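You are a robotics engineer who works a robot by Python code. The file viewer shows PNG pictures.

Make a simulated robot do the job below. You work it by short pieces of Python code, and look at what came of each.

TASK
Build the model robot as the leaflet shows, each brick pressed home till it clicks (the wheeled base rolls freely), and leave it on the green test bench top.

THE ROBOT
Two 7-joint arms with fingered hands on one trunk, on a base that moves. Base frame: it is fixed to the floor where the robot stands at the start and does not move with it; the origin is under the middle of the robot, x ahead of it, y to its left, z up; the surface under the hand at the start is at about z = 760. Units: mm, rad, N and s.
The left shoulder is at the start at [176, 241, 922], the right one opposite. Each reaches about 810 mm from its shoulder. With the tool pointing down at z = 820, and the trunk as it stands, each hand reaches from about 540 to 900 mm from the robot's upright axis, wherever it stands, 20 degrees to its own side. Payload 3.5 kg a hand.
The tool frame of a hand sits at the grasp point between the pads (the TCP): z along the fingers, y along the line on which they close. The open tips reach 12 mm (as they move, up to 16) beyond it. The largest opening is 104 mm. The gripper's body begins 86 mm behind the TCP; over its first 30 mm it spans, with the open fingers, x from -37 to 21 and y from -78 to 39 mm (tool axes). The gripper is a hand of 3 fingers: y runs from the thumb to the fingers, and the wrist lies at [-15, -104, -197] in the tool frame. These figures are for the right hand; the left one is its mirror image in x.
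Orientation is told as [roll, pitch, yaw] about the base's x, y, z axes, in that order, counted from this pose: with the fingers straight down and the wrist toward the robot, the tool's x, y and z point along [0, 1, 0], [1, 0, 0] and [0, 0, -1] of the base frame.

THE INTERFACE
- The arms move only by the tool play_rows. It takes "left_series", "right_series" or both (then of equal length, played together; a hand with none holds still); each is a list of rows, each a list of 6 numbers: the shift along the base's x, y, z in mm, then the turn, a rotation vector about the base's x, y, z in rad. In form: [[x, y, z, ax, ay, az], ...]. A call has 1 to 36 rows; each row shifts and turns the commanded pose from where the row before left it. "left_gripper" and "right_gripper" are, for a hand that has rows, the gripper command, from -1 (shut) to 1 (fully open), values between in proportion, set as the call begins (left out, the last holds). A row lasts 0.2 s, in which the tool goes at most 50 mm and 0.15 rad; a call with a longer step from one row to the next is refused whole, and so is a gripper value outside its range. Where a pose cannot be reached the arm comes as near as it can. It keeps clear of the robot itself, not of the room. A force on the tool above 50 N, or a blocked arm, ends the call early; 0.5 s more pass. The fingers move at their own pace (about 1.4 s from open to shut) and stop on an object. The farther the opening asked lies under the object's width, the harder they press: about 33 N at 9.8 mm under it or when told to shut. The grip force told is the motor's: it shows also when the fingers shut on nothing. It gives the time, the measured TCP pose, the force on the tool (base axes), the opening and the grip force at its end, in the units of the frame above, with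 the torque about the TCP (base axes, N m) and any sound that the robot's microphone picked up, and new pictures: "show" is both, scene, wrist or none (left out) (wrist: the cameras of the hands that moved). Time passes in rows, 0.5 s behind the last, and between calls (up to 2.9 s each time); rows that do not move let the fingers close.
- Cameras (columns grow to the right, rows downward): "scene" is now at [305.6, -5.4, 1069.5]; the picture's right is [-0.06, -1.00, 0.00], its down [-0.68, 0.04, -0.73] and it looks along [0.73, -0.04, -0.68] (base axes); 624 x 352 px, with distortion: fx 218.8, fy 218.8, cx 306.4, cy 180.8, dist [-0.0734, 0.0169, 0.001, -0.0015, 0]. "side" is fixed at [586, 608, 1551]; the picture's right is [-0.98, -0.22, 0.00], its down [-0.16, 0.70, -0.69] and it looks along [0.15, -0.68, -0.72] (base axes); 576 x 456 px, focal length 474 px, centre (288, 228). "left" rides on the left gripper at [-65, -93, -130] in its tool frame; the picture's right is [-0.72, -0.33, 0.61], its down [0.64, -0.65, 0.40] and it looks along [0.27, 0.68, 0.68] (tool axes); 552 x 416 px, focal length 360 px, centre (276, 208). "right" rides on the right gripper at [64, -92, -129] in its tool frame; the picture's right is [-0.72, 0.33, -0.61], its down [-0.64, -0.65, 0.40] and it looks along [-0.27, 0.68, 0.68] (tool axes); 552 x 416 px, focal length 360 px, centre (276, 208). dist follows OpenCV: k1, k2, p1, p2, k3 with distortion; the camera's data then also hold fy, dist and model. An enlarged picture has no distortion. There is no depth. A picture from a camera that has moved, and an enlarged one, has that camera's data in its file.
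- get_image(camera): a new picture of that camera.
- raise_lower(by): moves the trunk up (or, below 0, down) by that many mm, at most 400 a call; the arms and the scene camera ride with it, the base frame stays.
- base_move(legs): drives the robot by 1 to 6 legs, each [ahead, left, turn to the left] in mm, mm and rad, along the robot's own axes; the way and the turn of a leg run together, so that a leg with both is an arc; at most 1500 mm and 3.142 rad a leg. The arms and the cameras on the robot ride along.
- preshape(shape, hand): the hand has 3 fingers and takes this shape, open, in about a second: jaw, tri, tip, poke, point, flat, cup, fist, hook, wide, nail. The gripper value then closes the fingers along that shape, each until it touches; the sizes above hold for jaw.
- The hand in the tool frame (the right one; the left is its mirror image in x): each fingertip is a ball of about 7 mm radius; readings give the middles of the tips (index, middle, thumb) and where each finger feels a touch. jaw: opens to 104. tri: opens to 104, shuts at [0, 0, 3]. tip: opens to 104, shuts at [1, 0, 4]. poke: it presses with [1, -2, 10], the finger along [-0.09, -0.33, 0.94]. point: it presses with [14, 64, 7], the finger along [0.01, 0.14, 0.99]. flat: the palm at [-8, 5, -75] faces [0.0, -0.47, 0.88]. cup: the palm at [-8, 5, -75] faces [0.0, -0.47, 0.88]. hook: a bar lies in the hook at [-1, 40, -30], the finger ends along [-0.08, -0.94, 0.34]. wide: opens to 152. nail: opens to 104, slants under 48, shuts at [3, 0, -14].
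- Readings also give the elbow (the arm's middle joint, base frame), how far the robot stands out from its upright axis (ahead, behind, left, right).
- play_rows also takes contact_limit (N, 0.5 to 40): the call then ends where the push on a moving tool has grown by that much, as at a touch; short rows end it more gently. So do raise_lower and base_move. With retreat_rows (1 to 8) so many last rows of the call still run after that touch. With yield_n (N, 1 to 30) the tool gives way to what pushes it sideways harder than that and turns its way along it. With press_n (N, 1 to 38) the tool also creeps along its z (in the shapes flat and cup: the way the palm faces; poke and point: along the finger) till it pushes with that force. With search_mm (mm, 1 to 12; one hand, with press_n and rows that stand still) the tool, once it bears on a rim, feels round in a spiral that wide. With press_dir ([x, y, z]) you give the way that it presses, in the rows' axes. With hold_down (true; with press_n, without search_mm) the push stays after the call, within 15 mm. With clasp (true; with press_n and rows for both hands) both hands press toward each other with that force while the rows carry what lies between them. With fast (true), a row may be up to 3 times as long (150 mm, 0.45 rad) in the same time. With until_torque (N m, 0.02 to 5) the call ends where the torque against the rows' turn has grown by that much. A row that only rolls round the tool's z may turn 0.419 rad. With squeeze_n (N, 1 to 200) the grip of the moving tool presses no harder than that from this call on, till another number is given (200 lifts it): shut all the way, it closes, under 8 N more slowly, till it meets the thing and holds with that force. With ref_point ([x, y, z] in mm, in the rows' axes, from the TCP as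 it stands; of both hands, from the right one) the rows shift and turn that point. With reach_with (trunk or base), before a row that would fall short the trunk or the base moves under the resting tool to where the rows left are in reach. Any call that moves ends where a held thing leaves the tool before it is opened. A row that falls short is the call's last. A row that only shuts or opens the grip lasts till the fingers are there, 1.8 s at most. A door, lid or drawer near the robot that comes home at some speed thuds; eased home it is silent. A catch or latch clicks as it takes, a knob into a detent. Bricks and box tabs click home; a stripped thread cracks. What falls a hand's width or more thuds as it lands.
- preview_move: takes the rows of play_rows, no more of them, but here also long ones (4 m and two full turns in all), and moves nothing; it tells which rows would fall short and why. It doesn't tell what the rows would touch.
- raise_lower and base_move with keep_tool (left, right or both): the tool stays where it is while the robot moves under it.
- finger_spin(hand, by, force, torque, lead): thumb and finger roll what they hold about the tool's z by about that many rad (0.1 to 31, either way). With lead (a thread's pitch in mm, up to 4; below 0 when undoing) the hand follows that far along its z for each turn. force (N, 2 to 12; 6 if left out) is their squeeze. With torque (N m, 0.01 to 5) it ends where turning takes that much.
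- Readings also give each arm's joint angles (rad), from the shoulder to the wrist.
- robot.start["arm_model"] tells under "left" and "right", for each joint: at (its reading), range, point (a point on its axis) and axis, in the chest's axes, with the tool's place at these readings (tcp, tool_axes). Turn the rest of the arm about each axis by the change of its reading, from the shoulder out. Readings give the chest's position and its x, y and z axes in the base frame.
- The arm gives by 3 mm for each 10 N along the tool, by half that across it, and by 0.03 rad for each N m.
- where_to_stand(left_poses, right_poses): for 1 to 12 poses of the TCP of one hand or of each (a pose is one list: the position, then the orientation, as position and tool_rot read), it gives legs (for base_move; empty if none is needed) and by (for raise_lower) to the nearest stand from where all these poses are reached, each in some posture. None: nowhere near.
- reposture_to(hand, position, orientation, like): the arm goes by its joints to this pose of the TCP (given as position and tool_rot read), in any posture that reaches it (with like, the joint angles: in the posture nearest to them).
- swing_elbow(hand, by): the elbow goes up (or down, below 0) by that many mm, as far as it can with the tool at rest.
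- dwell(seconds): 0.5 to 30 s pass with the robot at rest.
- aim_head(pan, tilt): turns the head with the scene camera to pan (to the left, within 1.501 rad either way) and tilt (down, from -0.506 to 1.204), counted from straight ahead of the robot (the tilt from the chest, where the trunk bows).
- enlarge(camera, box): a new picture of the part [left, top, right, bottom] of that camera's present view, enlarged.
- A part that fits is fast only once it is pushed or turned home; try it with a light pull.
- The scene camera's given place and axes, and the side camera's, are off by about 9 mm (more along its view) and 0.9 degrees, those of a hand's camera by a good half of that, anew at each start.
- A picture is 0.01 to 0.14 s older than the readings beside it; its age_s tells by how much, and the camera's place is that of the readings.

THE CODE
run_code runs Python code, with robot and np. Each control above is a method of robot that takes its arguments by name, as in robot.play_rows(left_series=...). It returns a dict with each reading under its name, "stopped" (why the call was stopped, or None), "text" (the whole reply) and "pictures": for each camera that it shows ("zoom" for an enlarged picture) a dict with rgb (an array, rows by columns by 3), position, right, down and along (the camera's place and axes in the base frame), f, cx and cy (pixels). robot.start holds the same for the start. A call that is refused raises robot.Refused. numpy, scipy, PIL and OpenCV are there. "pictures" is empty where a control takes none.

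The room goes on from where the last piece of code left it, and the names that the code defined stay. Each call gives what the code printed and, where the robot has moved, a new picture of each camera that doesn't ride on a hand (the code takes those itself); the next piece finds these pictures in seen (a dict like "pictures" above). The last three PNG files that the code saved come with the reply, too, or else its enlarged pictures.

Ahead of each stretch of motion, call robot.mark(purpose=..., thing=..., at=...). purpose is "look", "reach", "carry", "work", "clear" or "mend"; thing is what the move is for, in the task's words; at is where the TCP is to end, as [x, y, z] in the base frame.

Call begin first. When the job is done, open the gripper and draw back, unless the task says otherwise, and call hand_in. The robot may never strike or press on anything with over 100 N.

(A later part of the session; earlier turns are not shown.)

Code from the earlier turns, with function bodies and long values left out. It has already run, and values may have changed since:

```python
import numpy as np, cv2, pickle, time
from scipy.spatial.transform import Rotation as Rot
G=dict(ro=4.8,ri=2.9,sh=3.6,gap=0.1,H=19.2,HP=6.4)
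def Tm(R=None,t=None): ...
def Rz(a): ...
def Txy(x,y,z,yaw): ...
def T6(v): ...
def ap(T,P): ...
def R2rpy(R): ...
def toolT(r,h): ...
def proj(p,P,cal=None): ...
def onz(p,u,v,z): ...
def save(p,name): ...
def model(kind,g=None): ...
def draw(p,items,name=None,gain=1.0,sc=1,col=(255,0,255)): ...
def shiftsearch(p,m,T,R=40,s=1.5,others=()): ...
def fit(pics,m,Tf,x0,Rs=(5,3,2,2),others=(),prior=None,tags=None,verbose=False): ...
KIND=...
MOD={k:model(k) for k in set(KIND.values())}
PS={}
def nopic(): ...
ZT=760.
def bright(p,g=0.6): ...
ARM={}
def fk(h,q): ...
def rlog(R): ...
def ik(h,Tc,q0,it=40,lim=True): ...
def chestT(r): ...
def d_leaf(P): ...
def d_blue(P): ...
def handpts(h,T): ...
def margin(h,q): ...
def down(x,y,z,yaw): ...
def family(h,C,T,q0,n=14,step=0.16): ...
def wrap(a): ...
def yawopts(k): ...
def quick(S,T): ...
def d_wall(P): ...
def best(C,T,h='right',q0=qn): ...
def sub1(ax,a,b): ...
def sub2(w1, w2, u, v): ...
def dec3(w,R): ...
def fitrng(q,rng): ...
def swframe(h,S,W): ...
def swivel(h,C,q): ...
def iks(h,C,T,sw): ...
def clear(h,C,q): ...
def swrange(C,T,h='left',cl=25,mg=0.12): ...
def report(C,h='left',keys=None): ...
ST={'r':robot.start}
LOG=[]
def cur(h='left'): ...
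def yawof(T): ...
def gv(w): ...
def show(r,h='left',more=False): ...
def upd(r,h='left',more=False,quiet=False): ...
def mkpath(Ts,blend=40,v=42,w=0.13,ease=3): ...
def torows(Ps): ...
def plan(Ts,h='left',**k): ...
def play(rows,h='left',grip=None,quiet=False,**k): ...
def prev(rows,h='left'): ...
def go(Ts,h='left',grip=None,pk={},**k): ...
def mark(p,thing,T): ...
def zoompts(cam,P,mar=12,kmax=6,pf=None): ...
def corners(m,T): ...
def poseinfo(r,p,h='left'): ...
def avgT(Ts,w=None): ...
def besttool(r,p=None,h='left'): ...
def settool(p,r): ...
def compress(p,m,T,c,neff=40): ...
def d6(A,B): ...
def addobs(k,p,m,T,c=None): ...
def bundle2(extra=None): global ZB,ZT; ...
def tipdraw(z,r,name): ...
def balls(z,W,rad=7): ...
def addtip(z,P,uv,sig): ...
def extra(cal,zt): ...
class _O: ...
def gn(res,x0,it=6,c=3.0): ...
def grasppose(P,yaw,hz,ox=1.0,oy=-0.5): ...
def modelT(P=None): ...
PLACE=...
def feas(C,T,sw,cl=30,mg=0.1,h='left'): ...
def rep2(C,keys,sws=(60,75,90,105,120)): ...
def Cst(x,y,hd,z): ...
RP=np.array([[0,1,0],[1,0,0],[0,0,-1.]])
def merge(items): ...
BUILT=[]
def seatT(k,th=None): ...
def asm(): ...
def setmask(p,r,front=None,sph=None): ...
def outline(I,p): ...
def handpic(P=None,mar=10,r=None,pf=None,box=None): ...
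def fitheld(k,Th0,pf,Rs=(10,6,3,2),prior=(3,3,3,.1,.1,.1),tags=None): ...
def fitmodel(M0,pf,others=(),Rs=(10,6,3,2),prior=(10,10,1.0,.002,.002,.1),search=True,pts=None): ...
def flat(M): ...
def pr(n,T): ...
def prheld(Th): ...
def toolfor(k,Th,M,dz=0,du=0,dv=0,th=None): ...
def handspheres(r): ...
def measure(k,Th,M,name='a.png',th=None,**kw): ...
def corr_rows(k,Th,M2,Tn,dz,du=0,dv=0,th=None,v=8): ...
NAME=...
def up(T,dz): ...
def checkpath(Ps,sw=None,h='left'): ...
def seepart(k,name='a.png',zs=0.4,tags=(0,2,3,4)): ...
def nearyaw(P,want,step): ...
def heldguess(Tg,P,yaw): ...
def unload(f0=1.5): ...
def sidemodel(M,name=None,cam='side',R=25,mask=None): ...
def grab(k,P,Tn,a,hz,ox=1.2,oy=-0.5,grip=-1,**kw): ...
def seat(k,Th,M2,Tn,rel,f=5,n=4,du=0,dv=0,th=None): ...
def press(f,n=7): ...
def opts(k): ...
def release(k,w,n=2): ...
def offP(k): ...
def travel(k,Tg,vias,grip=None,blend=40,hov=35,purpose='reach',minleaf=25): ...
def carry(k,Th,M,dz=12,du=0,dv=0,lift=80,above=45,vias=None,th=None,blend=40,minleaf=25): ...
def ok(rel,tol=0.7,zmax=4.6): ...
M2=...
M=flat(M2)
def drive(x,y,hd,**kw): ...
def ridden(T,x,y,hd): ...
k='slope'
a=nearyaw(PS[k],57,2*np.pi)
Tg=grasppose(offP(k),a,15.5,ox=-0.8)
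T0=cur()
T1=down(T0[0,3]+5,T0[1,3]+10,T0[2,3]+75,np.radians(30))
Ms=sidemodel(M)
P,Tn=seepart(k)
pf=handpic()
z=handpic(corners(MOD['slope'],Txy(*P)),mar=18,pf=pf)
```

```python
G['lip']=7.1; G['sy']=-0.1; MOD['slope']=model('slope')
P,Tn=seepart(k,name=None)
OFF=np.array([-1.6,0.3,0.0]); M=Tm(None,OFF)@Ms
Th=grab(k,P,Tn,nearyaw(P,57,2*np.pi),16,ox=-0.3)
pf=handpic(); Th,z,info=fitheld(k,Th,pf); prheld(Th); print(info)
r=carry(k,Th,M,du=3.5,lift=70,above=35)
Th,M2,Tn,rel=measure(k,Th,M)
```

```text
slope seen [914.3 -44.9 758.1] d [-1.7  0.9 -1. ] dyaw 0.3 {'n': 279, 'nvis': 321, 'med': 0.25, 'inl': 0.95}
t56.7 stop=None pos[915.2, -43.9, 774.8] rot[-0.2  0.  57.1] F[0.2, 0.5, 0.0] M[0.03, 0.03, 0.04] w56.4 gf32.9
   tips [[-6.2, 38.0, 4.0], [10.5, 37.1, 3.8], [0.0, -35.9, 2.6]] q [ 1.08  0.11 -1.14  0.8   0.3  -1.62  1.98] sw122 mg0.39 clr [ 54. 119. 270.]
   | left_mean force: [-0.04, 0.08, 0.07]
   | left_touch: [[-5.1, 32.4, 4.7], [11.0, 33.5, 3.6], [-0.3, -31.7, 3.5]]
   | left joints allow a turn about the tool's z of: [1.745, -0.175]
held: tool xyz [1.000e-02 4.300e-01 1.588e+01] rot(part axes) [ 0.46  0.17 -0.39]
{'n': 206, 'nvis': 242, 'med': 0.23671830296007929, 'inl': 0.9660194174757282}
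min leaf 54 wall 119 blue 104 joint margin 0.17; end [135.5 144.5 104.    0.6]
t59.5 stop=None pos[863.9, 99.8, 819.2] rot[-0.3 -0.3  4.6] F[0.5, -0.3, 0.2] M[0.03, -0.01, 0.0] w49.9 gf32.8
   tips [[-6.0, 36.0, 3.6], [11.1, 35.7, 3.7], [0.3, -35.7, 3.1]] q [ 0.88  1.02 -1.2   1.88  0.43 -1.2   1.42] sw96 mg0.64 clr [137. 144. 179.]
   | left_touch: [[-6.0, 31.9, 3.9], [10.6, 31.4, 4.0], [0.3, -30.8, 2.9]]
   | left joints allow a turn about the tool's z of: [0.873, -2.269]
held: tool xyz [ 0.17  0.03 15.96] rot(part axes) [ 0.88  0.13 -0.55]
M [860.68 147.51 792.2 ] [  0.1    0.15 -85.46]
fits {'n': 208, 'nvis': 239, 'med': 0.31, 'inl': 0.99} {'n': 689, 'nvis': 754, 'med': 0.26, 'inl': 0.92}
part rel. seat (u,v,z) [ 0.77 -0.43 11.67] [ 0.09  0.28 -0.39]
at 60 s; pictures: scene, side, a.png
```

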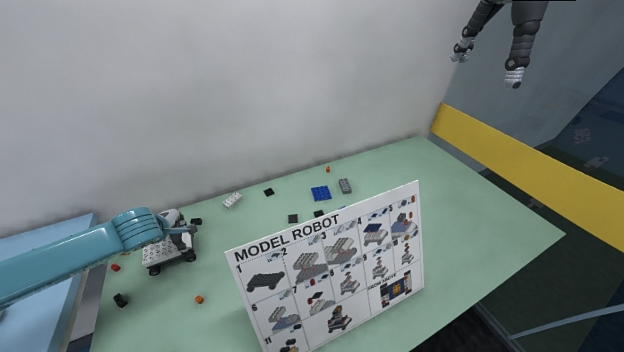

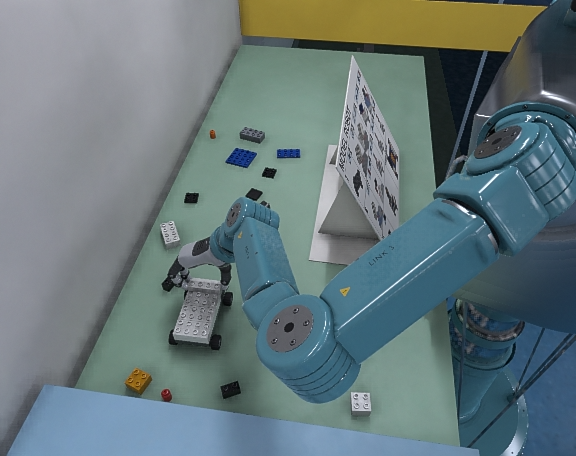

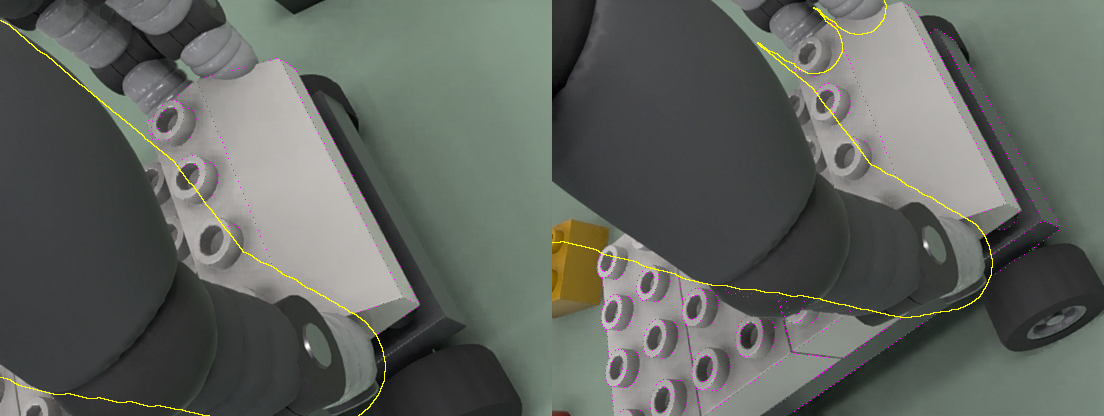

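```python
r=seat(k,Th,M2,Tn,rel,du=0.1,n=4)
Th,M2,Tn,rel=measure(k,Th,M2,Rs=(6,3,2),name=None)
if ok(rel):
    r=press(32,8)
    Th,M2,Tn,rel=measure(k,Tm(None,[0,-2,-3.5])@Th,M2,Rs=(14,8,4,2))
```

```text
t60.9 stop=None pos[864.2, 99.8, 810.5] rot[-0.9 -0.3  5.1] F[-0.3, 1.0, 4.9] M[-0.04, 0.04, 0.04] w49.9 gf33.4
   tips [[-6.0, 36.0, 3.6], [11.1, 35.7, 3.7], [0.3, -35.7, 3.1]] q [ 0.87  1.01 -1.2   1.85  0.41 -1.18  1.43] sw96 mg0.66 clr [139. 143. 175.]
   | left_mean force: [0.11, 0.08, 0.58]
   | left_touch: [[-5.4, 31.6, 3.9], [11.1, 32.3, 3.9], [-0.2, -30.8, 2.8]]
   | left joints allow a turn about the tool's z of: [0.873, -2.269]
held: tool xyz [ 0.14 -0.08 15.71] rot(part axes) [ 0.85  0.3  -0.45]
M [860.58 147.43 791.62] [ 1.300e-01 -1.000e-02 -8.538e+01]
fits {'n': 204, 'nvis': 239, 'med': 0.31, 'inl': 0.98} {'n': 673, 'nvis': 740, 'med': 0.23, 'inl': 0.91}
part rel. seat (u,v,z) [ 0.2  -0.2   3.74] [-0.16 -0.1   0.04]
t62.6 stop=None pos[866.3, 95.3, 804.8] rot[-1.2 -1.   5. ] F[-4.3, 0.2, 29.8] M[0.03, 0.06, 0.08] w49.9 gf33.0
   tips [[-6.1, 33.6, 3.5], [11.5, 34.9, 3.0], [0.0, -37.9, 2.8]] q [ 0.85  0.99 -1.2   1.83  0.38 -1.15  1.44] sw96 mg0.69 clr [137. 143. 172.]
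   | left_mean force: [-4.04, -0.45, 23.2]
   | left_touch: [[-4.6, 31.6, 3.7], [11.1, 30.5, 2.6], [1.0, -32.8, 2.9]]
   | left joints allow a turn about the tool's z of: [0.873, -2.443]
   | heard: click
held: tool xyz [ 0.33 -1.47 13.09] rot(part axes) [ 1.32  1.23 -0.49]
M [861.47 143.4  792.81] [ 1.200e-01  1.000e-02 -8.547e+01]
fits {'n': 202, 'nvis': 230, 'med': 0.29, 'inl': 0.98} {'n': 648, 'nvis': 691, 'med': 0.25, 'inl': 0.92}
part rel. seat (u,v,z) [ 0.04 -0.06 -0.14] [-0.33 -0.01 -0.03]
at 63 s; pictures: scene, side, a.png
```

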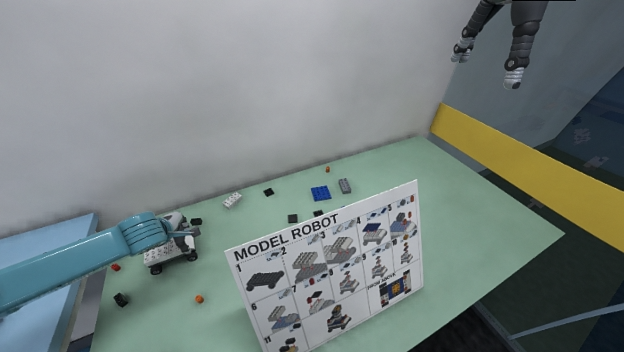

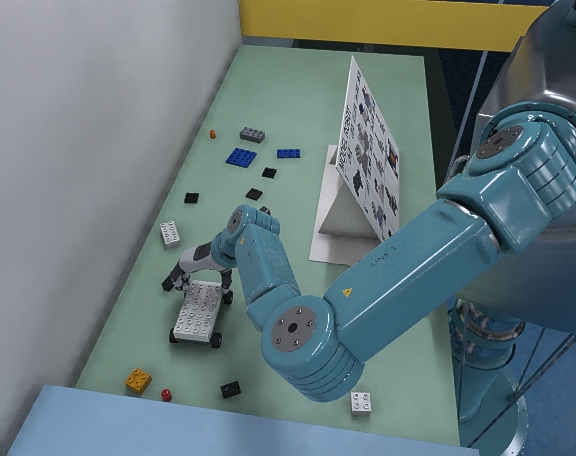

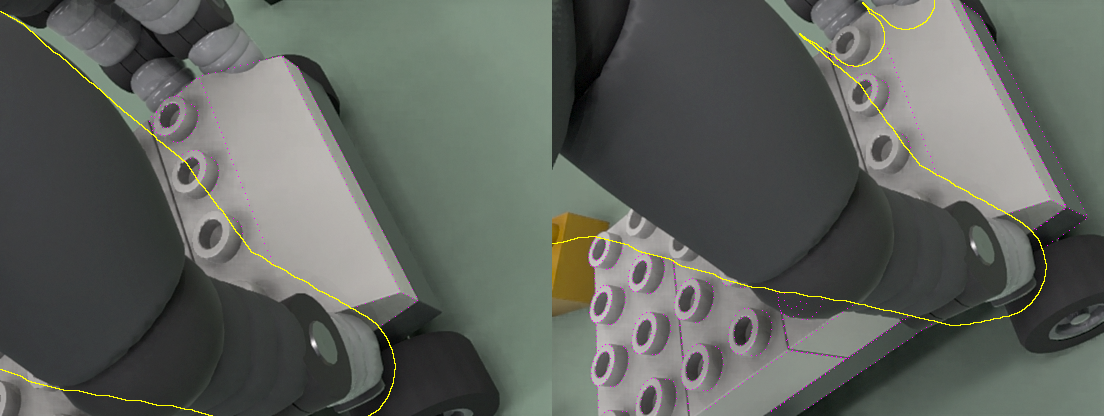

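```python
BUILT.append(k); M=flat(M2)
def scan(C,T,sws=(50,60,70,80,90,100,110,120)):
    out=[]
    for s in sws:
        c=[q for q in iks('left',C,T,np.radians(s)) if q[5]<0 and q[1]<np.pi/2]
        out.append('%d:L%d/m%.2f'%(s,clear('left',C,c[0])[0],margin('left',c[0])) if c else '-')
    return 'd%d '%np.linalg.norm(ap(T,[15,-104,-197])-ap(C,[20,240.5,0]))+' '.join(out)
for st in [(295,-200,-35,1210),(298,-230,-38,1210),(298,-215,-42,1245)]:
    C=Cst(*st); print(st,ap(C,[20,240.5,0]).round(0))
    for kk,yw in [('b24',-77),('b44',-9),('b44',-99),('k22a',-3),('k22a',-93),('tile',-105)]:
        print('  ',kk,yw,scan(C,down(*PS[kk][:2],ZT+10.5,np.radians(yw))))
    for kk,yw,dz in [('b24',-86,14),('b44',4,14),('b44',4,60)]:
        c=ap(M,PLACE[kk]); print('   place',kk,yw,dz,scan(C,down(c[0],c[1],c[2]+dz,np.radians(yw))))
nopic()
```

```text
(295, -200, -35, 1210) [ 486.  -40. 1208.]
   b24 -77 d475 50:L88/m0.17 60:L88/m0.34 70:L86/m0.53 80:L68/m0.74 90:L48/m0.95 100:L27/m1.02 110:L6/m0.99 120:L-14/m0.94
   b44 -9 d511 50:L102/m0.20 60:L93/m0.38 70:L79/m0.56 80:L64/m0.75 90:L47/m0.90 100:L29/m0.90 110:L11/m0.86 120:L-5/m0.83
   b44 -99 d578 50:L61/m-0.10 60:L58/m0.10 70:L54/m0.31 80:L50/m0.41 90:L45/m0.41 100:L40/m0.41 110:L36/m0.41 120:L31/m0.41
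   k22a -3 d432 50:L43/m0.12 60:L43/m0.28 70:L43/m0.46 80:L43/m0.66 90:L43/m0.65 100:L24/m0.60 110:L3/m0.56 120:L-15/m0.53
   k22a -93 d479 50:L113/m0.12 60:L102/m0.40 70:L89/m0.63 80:L75/m0.88 90:L59/m1.10 100:L42/m1.10 110:L26/m1.10 120:L10/m1.04
   tile -105 d488 50:L117/m0.05 60:L108/m0.35 70:L99/m0.61 80:L88/m0.81 90:L77/m0.99 100:L63/m1.06 110:L49/m0.94 120:L35/m0.83
   place b24 -86 14 d539 50:L173/m0.02 60:L172/m0.24 70:L170/m0.39 80:L166/m0.51 90:L162/m0.61 100:L157/m0.53 110:L151/m0.45 120:L143/m0.36
   place b44 4 14 d380 50:L159/m-0.73 60:L159/m-0.41 70:L159/m-0.16 80:L159/m0.03 90:L159/m0.19 100:L159/m0.34 110:L159/m0.47 120:L159/m0.59
   place b44 4 60 d359 50:L147/m-0.94 60:L147/m-0.63 70:L147/m-0.36 80:L147/m-0.12 90:L147/m0.07 100:L147/m0.25 110:L147/m0.40 120:L147/m0.50
(298, -230, -38, 1210) [ 497.  -80. 1208.]
   b24 -77 d446 50:L88/m0.14 60:L88/m0.33 70:L88/m0.54 80:L73/m0.78 90:L51/m0.92 100:L28/m0.92 110:L4/m0.92 120:L-19/m0.92
   b44 -9 d481 50:L113/m0.18 60:L101/m0.37 70:L87/m0.57 80:L72/m0.79 90:L52/m0.91 100:L32/m0.86 110:L10/m0.82 120:L-10/m0.78
   b44 -99 d554 50:L90/m-0.07 60:L83/m0.18 70:L74/m0.40 80:L65/m0.62 90:L53/m0.78 100:L42/m0.78 110:L30/m0.78 120:L19/m0.78
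   k22a -3 d403 50:L43/m0.08 60:L43/m0.26 70:L43/m0.47 80:L43/m0.69 90:L43/m0.63 100:L24/m0.58 110:L0/m0.55 120:L-23/m0.52
   k22a -93 d457 50:L118/m0.16 60:L104/m0.40 70:L89/m0.69 80:L74/m0.98 90:L55/m0.98 100:L35/m0.98 110:L15/m0.98 120:L-2/m0.98
   tile -105 d473 50:L117/m0.10 60:L105/m0.40 70:L93/m0.65 80:L81/m0.85 90:L67/m1.02 100:L50/m1.03 110:L34/m0.91 120:L18/m0.79
   place b24 -86 14 d558 50:L148/m0.14 60:L146/m0.29 70:L143/m0.39 80:L139/m0.48 90:L134/m0.51 100:L128/m0.45 110:L122/m0.38 120:L115/m0.31
   place b44 4 14 d394 50:L159/m-0.60 60:L159/m-0.37 70:L159/m-0.18 80:L159/m-0.02 90:L159/m0.13 100:L159/m0.27 110:L157/m0.40 120:L149/m0.53
   place b44 4 60 d374 50:L147/m-0.79 60:L147/m-0.55 70:L147/m-0.34 80:L147/m-0.15 90:L147/m0.02 100:L147/m0.18 110:L147/m0.34 120:L147/m0.48
(298, -215, -42, 1245) [ 496.  -70. 1243.]
   b24 -77 d472 50:L88/m0.18 60:L88/m0.38 70:L88/m0.60 80:L88/m0.83 90:L68/m1.06 100:L45/m1.06 110:L20/m1.06 120:L-5/m1.03
   b44 -9 d506 50:L108/m0.22 60:L108/m0.41 70:L101/m0.61 80:L85/m0.83 90:L68/m0.99 100:L49/m0.95 110:L27/m0.92 120:L5/m0.89
   b44 -99 d575 50:L88/m-0.12 60:L84/m0.09 70:L79/m0.30 80:L74/m0.48 90:L67/m0.48 100:L60/m0.48 110:L53/m0.48 120:L47/m0.48
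   k22a -3 d431 50:L43/m0.12 60:L43/m0.30 70:L43/m0.51 80:L43/m0.74 90:L43/m0.70 100:L40/m0.66 110:L14/m0.63 120:L-12/m0.62
   k22a -93 d481 50:L134/m-0.00 60:L122/m0.50 70:L106/m0.78 80:L89/m1.07 90:L71/m1.12 100:L52/m1.12 110:L30/m1.12 120:L8/m1.08
   tile -105 d494 50:L133/m0.04 60:L123/m0.35 70:L110/m0.60 80:L96/m0.81 90:L81/m0.99 100:L66/m1.07 110:L48/m0.96 120:L29/m0.85
   place b24 -86 14 d565 50:L167/m0.14 60:L165/m0.31 70:L162/m0.48 80:L159/m0.54 90:L154/m0.55 100:L148/m0.49 110:L141/m0.43 120:L134/m0.37
   place b44 4 14 d407 50:L159/m-0.44 60:L159/m-0.26 70:L159/m-0.11 80:L159/m0.03 90:L159/m0.15 100:L159/m0.27 110:L159/m0.39 120:L153/m0.51
   place b44 4 60 d384 50:L147/m-0.66 60:L147/m-0.45 70:L147/m-0.27 80:L147/m-0.10 90:L147/m0.05 100:L147/m0.19 110:L147/m0.32 120:L147/m0.46
at 63 s; pictures: z.png
```

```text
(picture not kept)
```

```python
def ridecheck(x,y,hd,q=None):
    r=ST['r']; X,Y,Hd=r['robot x, y, heading']; C=chestT(r); q=np.array(r['left_joint angles'] if q is None else q); out=[]
    for s in np.linspace(0,1,11):
        B=Txy(X+s*(x-X),Y+s*(y-Y),0,Hd+s*(np.radians(hd)-Hd))@np.linalg.inv(Txy(X,Y,0,Hd)); out.append(clear('left',B@C,q))
    return np.min(out,0).round(0)
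release('slope',80)
k='b24'; a=nearyaw(PS[k],-77,np.pi/2); Tg=grasppose(offP(k),a,11.5)
T0=cur(); T1=down(T0[0,3]-15,T0[1,3]-40,920,np.radians(-45))
Ps=plan([up(T0,40),T1],blend=25); rows=torows(Ps); print(checkpath(Ps),prev(rows))
r=play(rows[:2],quiet=True) if False else None
mark('reach',NAME[k],Tg)
r=play(rows)
print(ridecheck(295,-200,-33)); pr('after',ridden(cur(),295,-200,-33))
nopic()
```

```text
t63.4 stop=None pos[865.8, 98.6, 806.5] rot[-1.  -0.7  5. ] F[1.8, 0.9, 1.8] M[0.01, -0.17, 0.02] w49.9 gf32.6
   tips [[-5.8, 35.0, 4.3], [10.8, 35.7, 4.0], [0.0, -37.9, 2.8]] q [ 0.85  1.   -1.19  1.85  0.39 -1.17  1.43] sw96 mg0.67 clr [139. 144. 171.]
   | left_touch: [[-6.0, 31.3, 3.9], [10.5, 30.2, 3.4], [0.8, -31.9, 3.3]]
   | left joints allow a turn about the tool's z of: [0.873, -2.443]
min leaf 112 wall 145 blue 171 joint margin 0.53; end [129.  171.5 234.9   0.6] every row is in reach
t67.2 stop=None pos[849.7, 60.2, 919.0] rot[  0.4   0.  -44.7] F[-0.2, 0.1, 0.2] M[-0.02, 0.01, 0.01] w79.6 gf0.1
   tips [[-6.5, 47.4, 3.4], [10.8, 47.0, 4.0], [0.1, -48.6, 2.7]] q [ 1.13  1.17 -1.2   1.94  1.11 -0.89  0.35] sw94 mg0.57 clr [129. 171. 242.]
   | left joints allow a turn about the tool's z of: [3.142, -2.618]
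[ 83. 168. 242.]
after [ 868.91 -233.66  919.  ] [180.    -0.4   30.07]
at 67 s; pictures: scene, side, z.png
```

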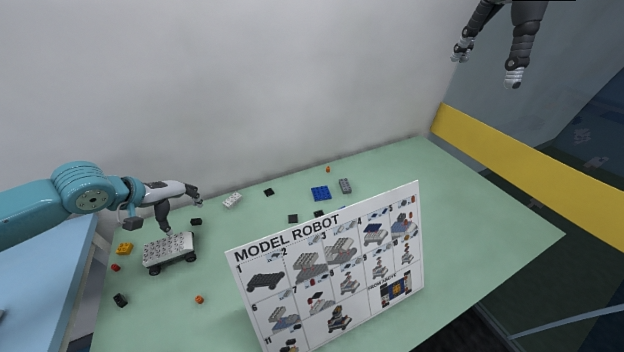

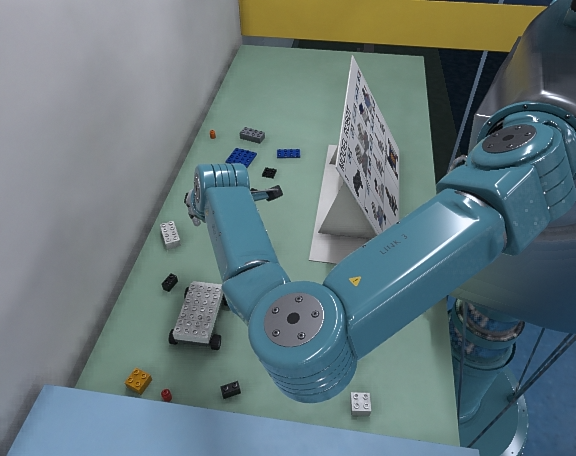

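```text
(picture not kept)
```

```python
r=drive(295,-200,-33)
def qfor(T,sw):
    r=ST['r']; C=chestT(r); q0=np.array(r['left_joint angles']); c=iks('left',C,T,np.radians(sw))
    return min(c,key=lambda a:np.abs(a-q0).sum())
def jointpath(T,sw,verbose=True):
    r=ST['r']; C=chestT(r); q0=np.array(r['left_joint angles']); q1=qfor(T,sw); cl=[];P=[]
    for s in np.linspace(0,1,11):
        q=q0+s*(q1-q0); cl.append(clear('left',C,q)); P.append((C@fk('left',q)[0])[:3,3])
    if verbose: print('q1',q1.round(2),'margin %.2f'%margin('left',q1),'min clr',np.min(cl,0).round(0),'path',np.round(P[::2]).astype(int).tolist())
    return q1,np.min(cl,0),np.array(P)
jointpath(up(Tg,38),72)
Ps=plan([up(Tg,70),up(Tg,38)],blend=30); print(checkpath(Ps),prev(torows(Ps)))
nopic()
```

```text
leg [  69. -126.] -0.265
t69.0 stop=None pos[869.5, -237.1, 918.6] rot[  0.4   0.1 -59.9] F[-0.3, -0.1, -0.3] M[-0.02, -0.03, 0.01] w79.6 gf0.0
   tips [[-6.5, 47.4, 3.4], [10.8, 47.0, 4.0], [0.1, -48.6, 2.7]] q [ 1.13  1.17 -1.2   1.94  1.11 -0.89  0.35] sw94 mg0.57 clr [ 85. 178. 312.]
   | t: 69.0
   | trunk travel left (down, up): [-304.0, 450.0]
   | robot x, y, heading: [297.1, -201.3, -0.577]
   | stands out: [575.0, 240.0, 579.0, 513.0]
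   | chest position: [333.0, -223.3, 1210.1]
   | chest axes: [[0.8306, -0.5431, -0.1235], [0.5472, 0.837, -0.0006], [0.1037, -0.0671, 0.9923]]
   | head pan, tilt: [-0.058, 0.745]
q1 [ 1.52  0.56 -2.    1.51  1.08 -0.44  0.53] margin 0.56 min clr [ 62. 178. 312.] path [[869, -237, 918], [853, -281, 890], [837, -321, 865], [822, -355, 842], [812, -383, 823], [810, -404, 809]]
min leaf 53 wall 177 blue 313 joint margin 0.57; end [ 53.7 239.9 394.3   1. ] every row is in reach
at 69 s; pictures: scene, side, z.png
```

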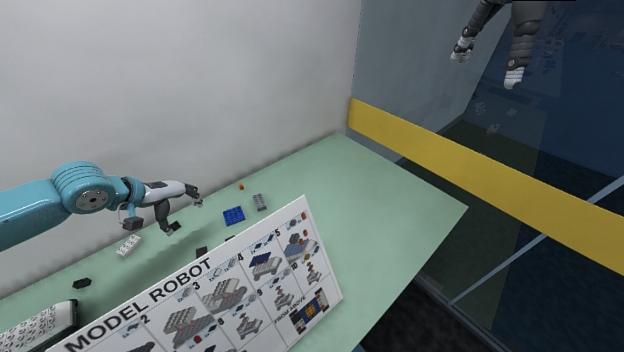

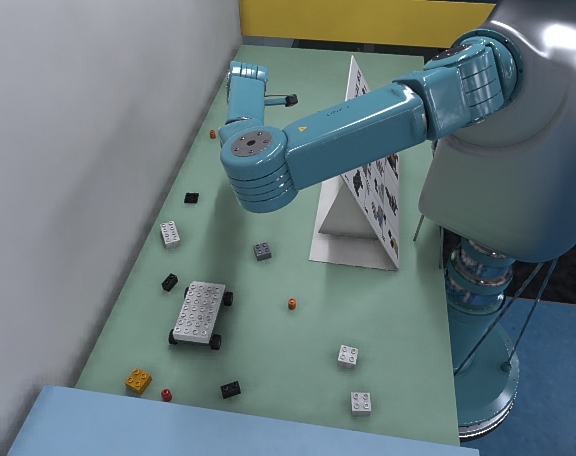

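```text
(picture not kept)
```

```python
def simik(q0,C,Ps,W=np.ones(7),kn=0.0,qn=None):
    q=np.array(q0,float); Ci=np.linalg.inv(C); out=[]; T0=C@fk('left',q)[0]; fix=T0[:3,3]-Ps[0][:3,3]
    for Pa,Pb in zip(Ps[:-1],Ps[1:]):
        for s in (0.5,1):
            Tt=Pa@T6(s*d6(Pa,Pb)); Tt[:3,3]+=fix; Tc=Ci@Tt
            for it in range(3):
                T,P,X=fk('left',q); e=np.r_[(Tc[:3,3]-T[:3,3])/1000,rlog(Tc[:3,:3]@T[:3,:3].T)]
                J=np.vstack([np.cross(X,T[:3,3]-P).T/1000,X.T]); Ji=np.diag(1/W)@J.T@np.linalg.inv(J@np.diag(1/W)@J.T+1e-6*np.eye(6))
                q=q+Ji@e
                if it==0 and kn: q=q+(np.eye(7)-Ji@J)@(kn*(qn-q))
        out.append(q.copy())
    return np.array(out)
mid=ARM['left']['rng'].mean(1)
for a_,b_ in zip(LOG[:-1],LOG[1:]):
    if np.abs(np.array(a_['robot x, y, heading'])-b_['robot x, y, heading'])[:2].max()>5 or abs(a_['chest position'][2]-b_['chest position'][2])>10: continue
    Ta,Tb=toolT(a_,'left'),toolT(b_,'left')
    if np.linalg.norm(d6(Ta,Tb)[:3])<30: continue
    C=chestT(a_); vias=[up(Ta,70),up(Tb,40)] if np.linalg.norm((Ta-Tb)[:2,3])>100 and Tb[2,3]<900 and Ta[2,3]<900 else []
    Ps=mkpath([Ta]+vias+[Tb]); f=lambda q:round(np.degrees(swivel('left',C,q)))
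    print(a_['t'],f(a_['left_joint angles']),'->',f(b_['left_joint angles']),'min-norm',f(simik(a_['left_joint angles'],C,Ps)[-1]),'mid',f(simik(a_['left_joint angles'],C,Ps,kn=0.03,qn=mid)[-1]))
nopic()
```

```text
2.4 95 -> 93 min-norm 94 mid 101
11.3 115 -> 109 min-norm 109 mid 122
20.9 110 -> 112 min-norm 111 mid 127
23.1 112 -> 111 min-norm 112 mid 118
26.1 111 -> 113 min-norm 113 mid 129
34.7 114 -> 117 min-norm 119 mid 139
37.8 117 -> 108 min-norm 118 mid 126
40.0 108 -> 106 min-norm 105 mid 133
48.8 106 -> 112 min-norm 112 mid 127
52.4 112 -> 122 min-norm 120 mid 140
54.2 122 -> 122 min-norm 122 mid 130
56.7 122 -> 96 min-norm 97 mid 118
64.9 96 -> 94 min-norm 94 mid 102
at 69 s; pictures: z.png
```

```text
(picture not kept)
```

```python
def checkpath(Ps,q0=None,C=None):
    r=ST['r']; C=chestT(r) if C is None else C; Q=simik(r['left_joint angles'] if q0 is None else q0,C,Ps)
    out=np.array([[*clear('left',C,q),margin('left',q),np.degrees(swivel('left',C,q))] for q in Q])
    return 'min leaf %.0f wall %.0f blue %.0f joint margin %.2f; end %s maxdq %.2f'%(*out.min(0)[:4],out[-1].round(1).tolist(),np.abs(np.diff(Q,axis=0)).max() if len(Q)>1 else 0)
print(checkpath(plan([up(Tg,70),Tg],blend=30)))
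nopic()
```

```text
min leaf 19 wall 183 blue 313 joint margin 0.58; end [18.7, 240.5, 374.3, 1.0, 103.6] maxdq 0.11
at 69 s; pictures: z.png
```

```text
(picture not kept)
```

```python
def repost(T,sw,minleaf=30):
    q1,cl,P=jointpath(T,sw)
    if cl[0]<minleaf or margin('left',q1)<0.08: print('NOT MOVED'); return None
    return upd(robot.reposture_to(hand='left',position=[float(x) for x in T[:3,3]],orientation=[float(x) for x in R2rpy(T[:3,:3])],like=[float(x) for x in q1]))
mark('reach',NAME[k],Tg)
r=repost(up(Tg,36),72)
P,Tn=seepart(k)
```

```text
q1 [ 1.52  0.56 -2.    1.5   1.08 -0.43  0.53] margin 0.56 min clr [ 63. 178. 312.] path [[869, -237, 918], [853, -281, 890], [837, -321, 864], [822, -355, 841], [812, -382, 822], [810, -404, 807]]
t70.8 stop=None pos[810.3, -405.1, 807.3] rot[  0.2  -0.2 -76.9] F[0.0, 0.1, 0.9] M[0.0, 0.02, 0.01] w79.5 gf0.1
   tips [[-6.5, 47.4, 3.4], [10.8, 47.0, 4.0], [0.1, -48.6, 2.7]] q [ 1.48  0.58 -1.94  1.5   1.07 -0.47  0.49] sw75 mg0.62 clr [ 68. 240. 443.]
b24 seen [ 812.2 -401.8  759.8] d [-0.3  1.8  0.7] dyaw 0.0 {'n': 377, 'nvis': 385, 'med': 0.28, 'inl': 0.96}
at 71 s; pictures: scene, side, a.png
```

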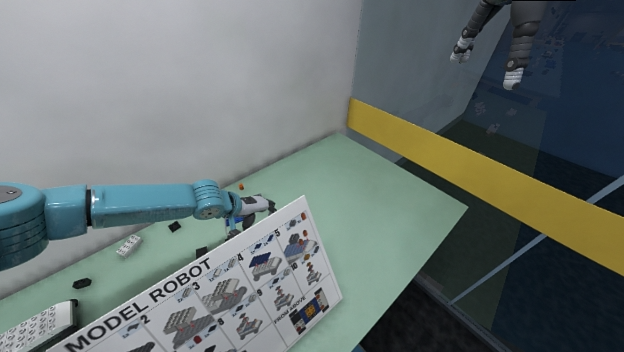

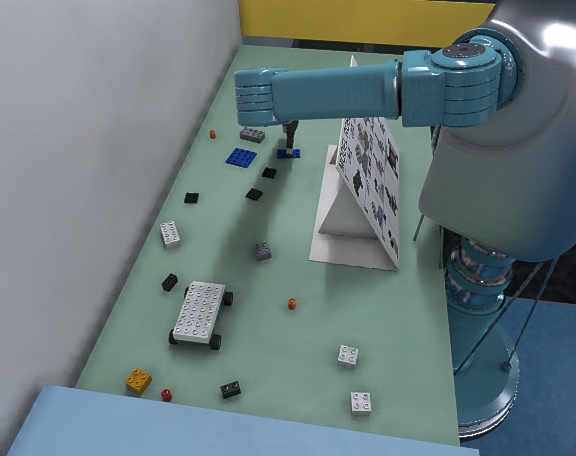

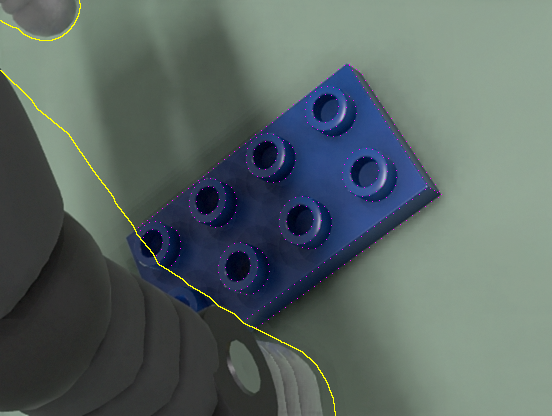

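```python
a=nearyaw(P,-77,np.pi/2); Tg=grasppose(P,a,15,ox=1.2)
mark('reach',NAME[k],grasppose(P,a,11.5))
r=play(torows(mkpath([Tn,Tg],v=15,ease=2)),grip=gv(44))
r=play([[0]*6]*3,press_n=2.5,press_dir=[0,0,-1])
pf=handpic(); z=handpic(corners(MOD['p24'],Txy(*P)),mar=25,pf=pf); save(bright(z,0.7),'a.png')
zs=zoompts('side',corners(MOD['p24'],Txy(*PS[k]))); save(cv2.resize(bright(zs,0.8)[110:340,140:440],None,fx=2,fy=2,interpolation=cv2.INTER_CUBIC),'b.png')
```

```text
t72.1 stop=None pos[810.5, -401.6, 775.0] rot[ -0.2   0.4 -76.9] F[0.1, 0.0, 0.3] M[-0.02, 0.01, 0.0] w42.0 gf0.2
   tips [[-6.2, 25.9, 4.5], [11.3, 28.3, 3.0], [-0.1, -27.0, 3.1]] q [ 1.41  0.55 -1.95  1.41  1.07 -0.41  0.46] sw74 mg0.62 clr [ 79. 238. 437.]
   | left joints allow a turn about the tool's z of: [0.0, -2.443]
t73.0 stop=None pos[809.7, -402.3, 770.5] rot[ -0.2   0.4 -76.9] F[-0.2, 0.9, 1.3] M[-0.02, 0.02, 0.01] w44.0 gf0.0
   tips [[-5.7, 27.4, 4.2], [10.5, 29.0, 4.1], [0.5, -30.1, 2.7]] q [ 1.4   0.54 -1.95  1.41  1.07 -0.4   0.46] sw74 mg0.62 clr [ 78. 238. 437.]
   | left_mean force: [-0.07, 0.33, 0.28]
   | left_touch: [[-10.0, 30.3, 12.1], -, [-3.4, -33.8, 12.4]]
   | left joints allow a turn about the tool's z of: [0.0, -2.443]
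at 73 s; pictures: scene, side, a.png, b.png
```

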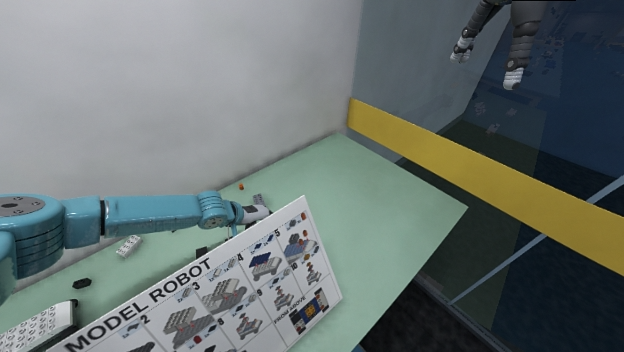

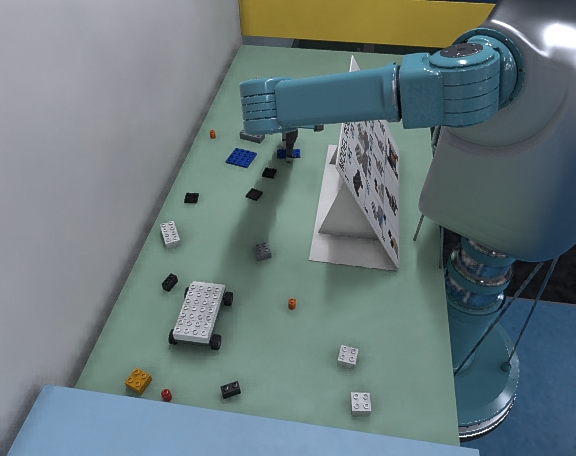

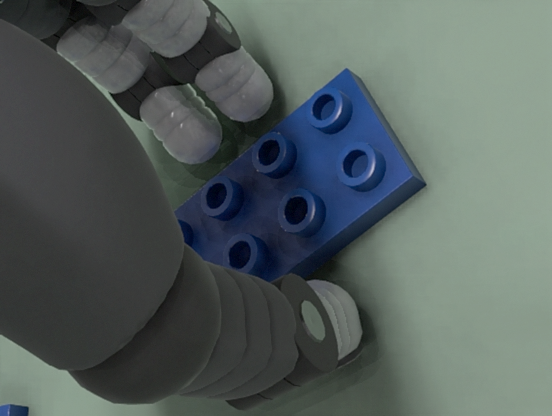

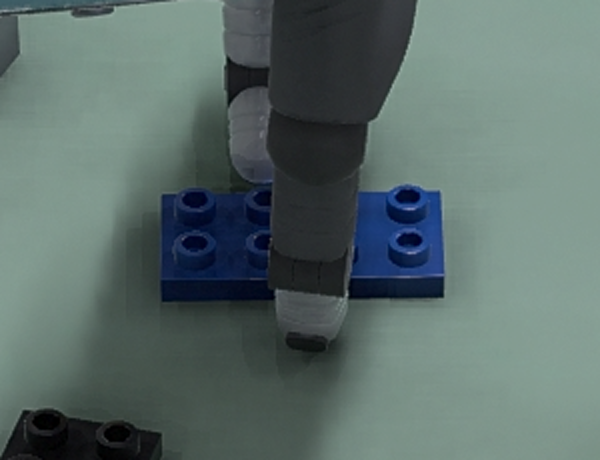

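```python
r=play([[0]*6]*4,grip=-1,squeeze_n=9,press_n=2.5,press_dir=[0,0,-1])
pf=handpic(); Th=np.linalg.inv(pf['tool'])@Txy(P[0],P[1],P[2],P[3]); prheld(Th)
Th,z,info=fitheld(k,Th,pf,Rs=(14,8,4,2)); prheld(Th); print(info); pr('plate',pf['tool']@Th)
draw(z,[(MOD['p24'],pf['tool']@Th)],'a.png',gain=0.7)
```

```text
t74.4 stop=None pos[809.6, -402.3, 770.9] rot[ -0.2   0.4 -76.9] F[0.5, 1.6, 3.5] M[0.0, 0.02, -0.03] w27.0 gf4.8
   tips [[-5.7, 18.5, 3.4], [10.7, 19.3, 3.9], [-0.1, -21.3, 3.0]] q [ 1.4   0.54 -1.95  1.41  1.07 -0.4   0.45] sw74 mg0.62 clr [ 78. 239. 437.]
   | left_mean force: [-0.07, 0.63, 3.11]
   | left_touch: [[-5.9, 13.8, 6.7], [11.2, 14.4, 5.3], [-0.4, -17.6, 5.3]]
   | left joints allow a turn about the tool's z of: [0.0, -2.443]
held: tool xyz [ 2.41  0.26 12.06] rot(part axes) [-9.000e-02 -4.300e-01  9.008e+01]
held: tool xyz [ 1.94 -0.22 13.4 ] rot(part axes) [ 9.4   6.05 92.74]
{'n': 157, 'nvis': 298, 'med': 0.44342910307104, 'inl': 0.7834394904458599}
plate [ 811.66 -401.49  758.51] [10.06 -2.16 15.91]
at 74 s; pictures: scene, side, a.png
```

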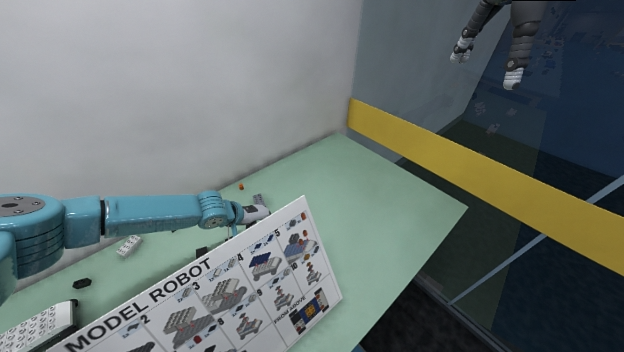

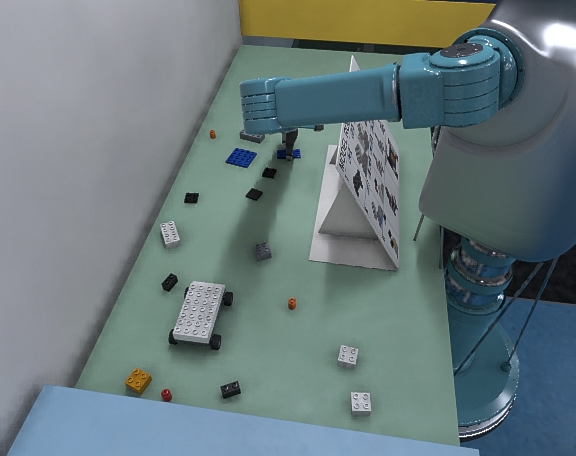

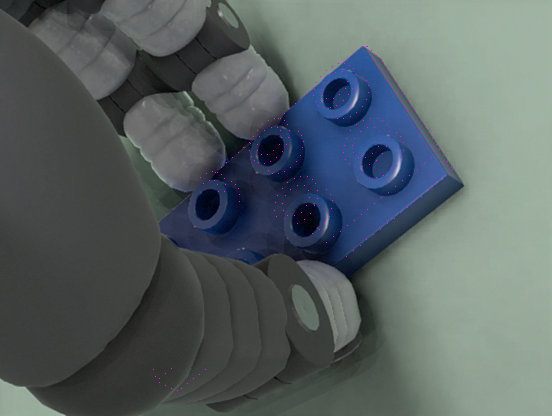

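```python
def fitheld(k,Th0,pf,Rs=(5,3,2),prior=(3,3,3,.1,.1,.1),tags=None,search=True,front=0):
    m=MOD[KIND[k]]; z=handpic(corners(m,pf['tool']@Th0),mar=14,pf=pf); setmask(z,ST['r'],front=front)
    if search:
        T=z['tool']@Th0; d,s=shiftsearch(z,m,T,R=35); c=ap(T,[0,0,m['h']]); T[:3,3]+=onz(z,*(proj(z,c)+d),c[2])-c; Th0=np.linalg.inv(z['tool'])@T
    x,info=fit([z],m,lambda v:z['tool']@Th0@T6(v),np.zeros(6),Rs=Rs,prior=prior,tags=tags)
    return Th0@T6(x),z,info
def prheld(Th):
    D=RP.T@Th[:3,:3]; e=np.degrees(Rot.from_matrix(D).as_euler('zyx')); print('held: tool xyz',Th[:3,3].round(2),'yaw %.2f tilt about tool x %.2f, tool y %.2f'%(e[0],e[1],e[2]))
pf=handpic(); Th=np.linalg.inv(pf['tool'])@Txy(*P)
Th,z,info=fitheld(k,Th,pf); prheld(Th); print(info); pr('plate',pf['tool']@Th)
draw(z,[(MOD['p24'],pf['tool']@Th)],'a.png',gain=0.7)
```

```text
held: tool xyz [ 1.55 -1.88 13.06] yaw 91.47 tilt about tool x -0.21, tool y 0.54
{'n': 288, 'nvis': 302, 'med': 0.24401387211182413, 'inl': 0.9618055555555556}
plate [ 810.91 -399.96  758.86] [ 0.11 -0.32 14.6 ]
at 74 s; pictures: a.png
```

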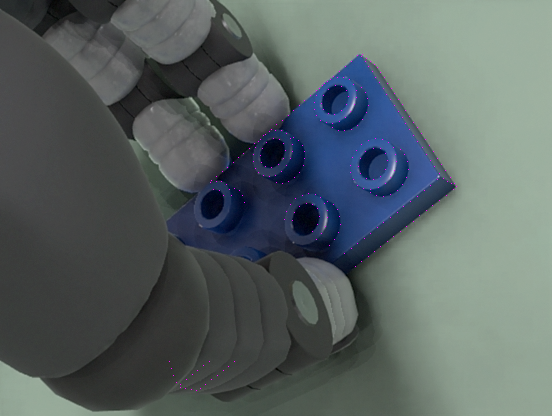

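```python
c=ap(M,PLACE[k]); mark('carry',NAME[k],c+[0,0,13])
r=play([[0,0,5,0,0,0],[0,0,8,0,0,0],[0,0,8,0,0,0]])
pf=handpic(); Th,z,info=fitheld(k,Th,pf); prheld(Th); print(info); pr('plate',pf['tool']@Th)
draw(z,[(MOD['p24'],pf['tool']@Th)],'a.png',gain=0.7)
Ms=sidemodel(M)
```

```text
t75.5 stop=stopped in row 3 (left hand): the held thing left the tool; the commanded pose is now the measured one pos[811.8, -402.1, 786.6] rot[ -0.2   0.3 -76.9] F[0.1, 0.5, -0.9] M[0.01, -0.01, 0.0] w12.4 gf0.0
   tips [[-6.3, 13.3, 3.9], [10.8, 13.2, 4.2], [-0.4, -12.5, 2.8]] q [ 1.43  0.56 -1.94  1.45  1.08 -0.44  0.46] sw75 mg0.63 clr [ 79. 238. 438.]
   | left joints allow a turn about the tool's z of: [0.0, -2.443]
   | stopped in row 3 (left hand): the held thing left the tool; the commanded pose is now the measured one
held: tool xyz [-2.66 -8.84 14.69] yaw 92.45 tilt about tool x -0.18, tool y 2.22
{'n': 193, 'nvis': 389, 'med': 0.5391312782005662, 'inl': 0.8031088082901554}
plate [ 806.72 -393.85  773.04] [ 0.03 -1.94 15.59]
side M [862.25 147.07 791.3 ] [  0.     0.   -86.04]
{'n': 2209, 'nvis': 2269, 'med': 0.3, 'inl': 0.91}
at 76 s; pictures: scene, side, a.png
```

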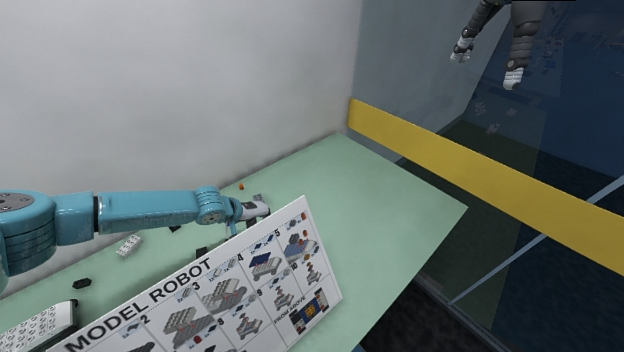

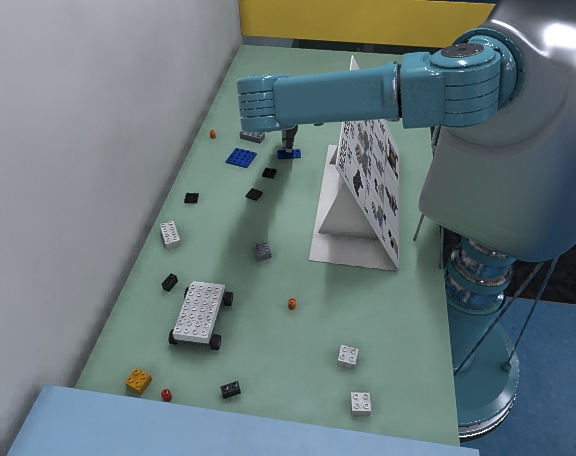

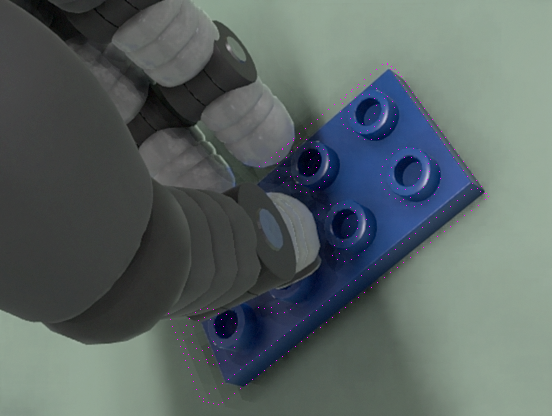

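```python
mark('mend',NAME[k],grasppose(P,a,4))
r=upd(robot.preshape(shape='nail',hand='left'))
PS[k][:2]=np.array([810.9,-400.0])-np.array([-0.5,1.0]); PS[k][3]=np.radians(14.6)
P,Tn=seepart(k)
pf=handpic(); save(bright(pf,0.8),'b.png')
```

```text
t76.7 stop=None pos[811.7, -402.1, 786.6] rot[ -0.2   0.3 -76.9] F[0.3, 0.6, 0.0] M[0.01, 0.0, 0.02] w92.9 gf0.0
   tips [[-0.4, 55.4, 3.1], [9.0, -5.5, -44.1], [-1.5, -55.2, 2.7]] q [ 1.43  0.56 -1.94  1.45  1.08 -0.44  0.46] sw75 mg0.63 clr [ 79. 238. 438.]
b24 seen [ 810.8 -400.3  759.6] d [-0.6  0.7  0.5] dyaw 1.3 {'n': 363, 'nvis': 369, 'med': 0.29, 'inl': 0.95}
at 77 s; pictures: scene, side, a.png, b.png
```

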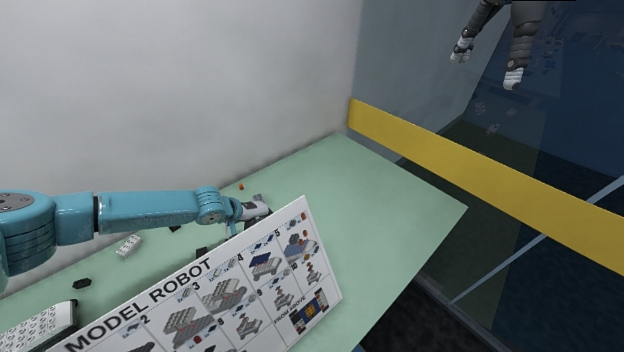

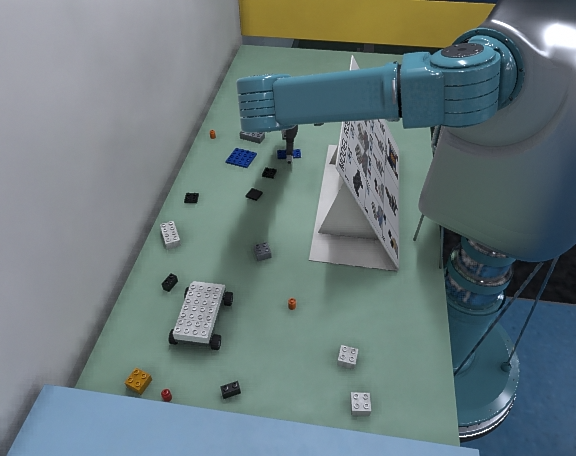

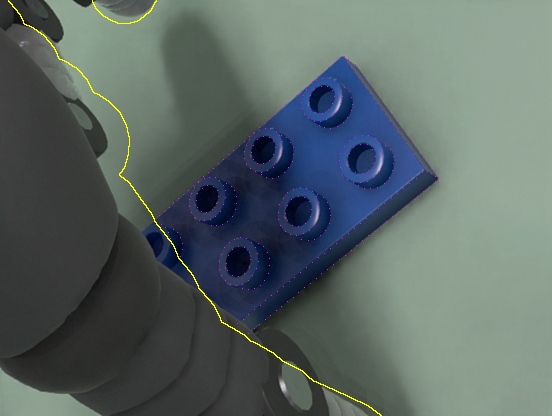

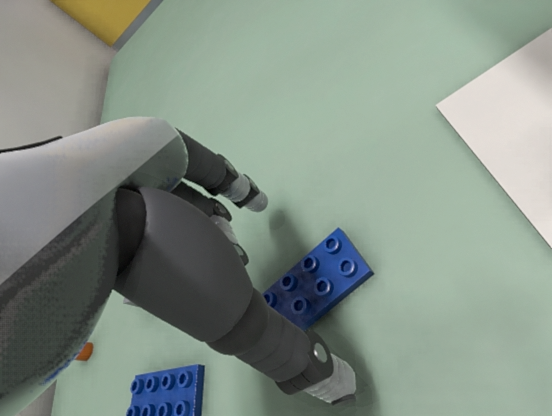

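```python
a=nearyaw(P,-77,np.pi/2); Tg=grasppose(P,a,20,ox=-1.0,oy=0)
r=play(torows(mkpath([Tn,Tg],v=2,ease=1))+[[0]*6],grip=gv(42))
pf=handpic(); z=handpic(box=[200,170,400,370]); save(bright(z,0.7),'a.png')
W=ap(pf['tool'],np.array(r['left_fingertips'])[[0,2]])
zs=zoompts('side',W); save(cv2.resize(bright(zs,0.7)[80:360,140:440],None,fx=2,fy=2,interpolation=cv2.INTER_CUBIC),'b.png')
```

```text
t78.5 stop=None pos[810.9, -399.7, 778.9] rot[  0.   -0.1 -73.9] F[0.3, 0.4, -0.7] M[-0.01, 0.02, 0.02] w42.4 gf0.0
   tips [[-0.5, 26.7, -14.1], [9.4, -3.5, -47.6], [-1.1, -29.4, -14.8]] q [ 1.38  0.57 -1.89  1.45  0.95 -0.46  0.57] sw78 mg0.67 clr [ 76. 244. 428.]
   | left joints allow a turn about the tool's z of: [0.0, -2.443]
at 78 s; pictures: scene, side, a.png, b.png
```

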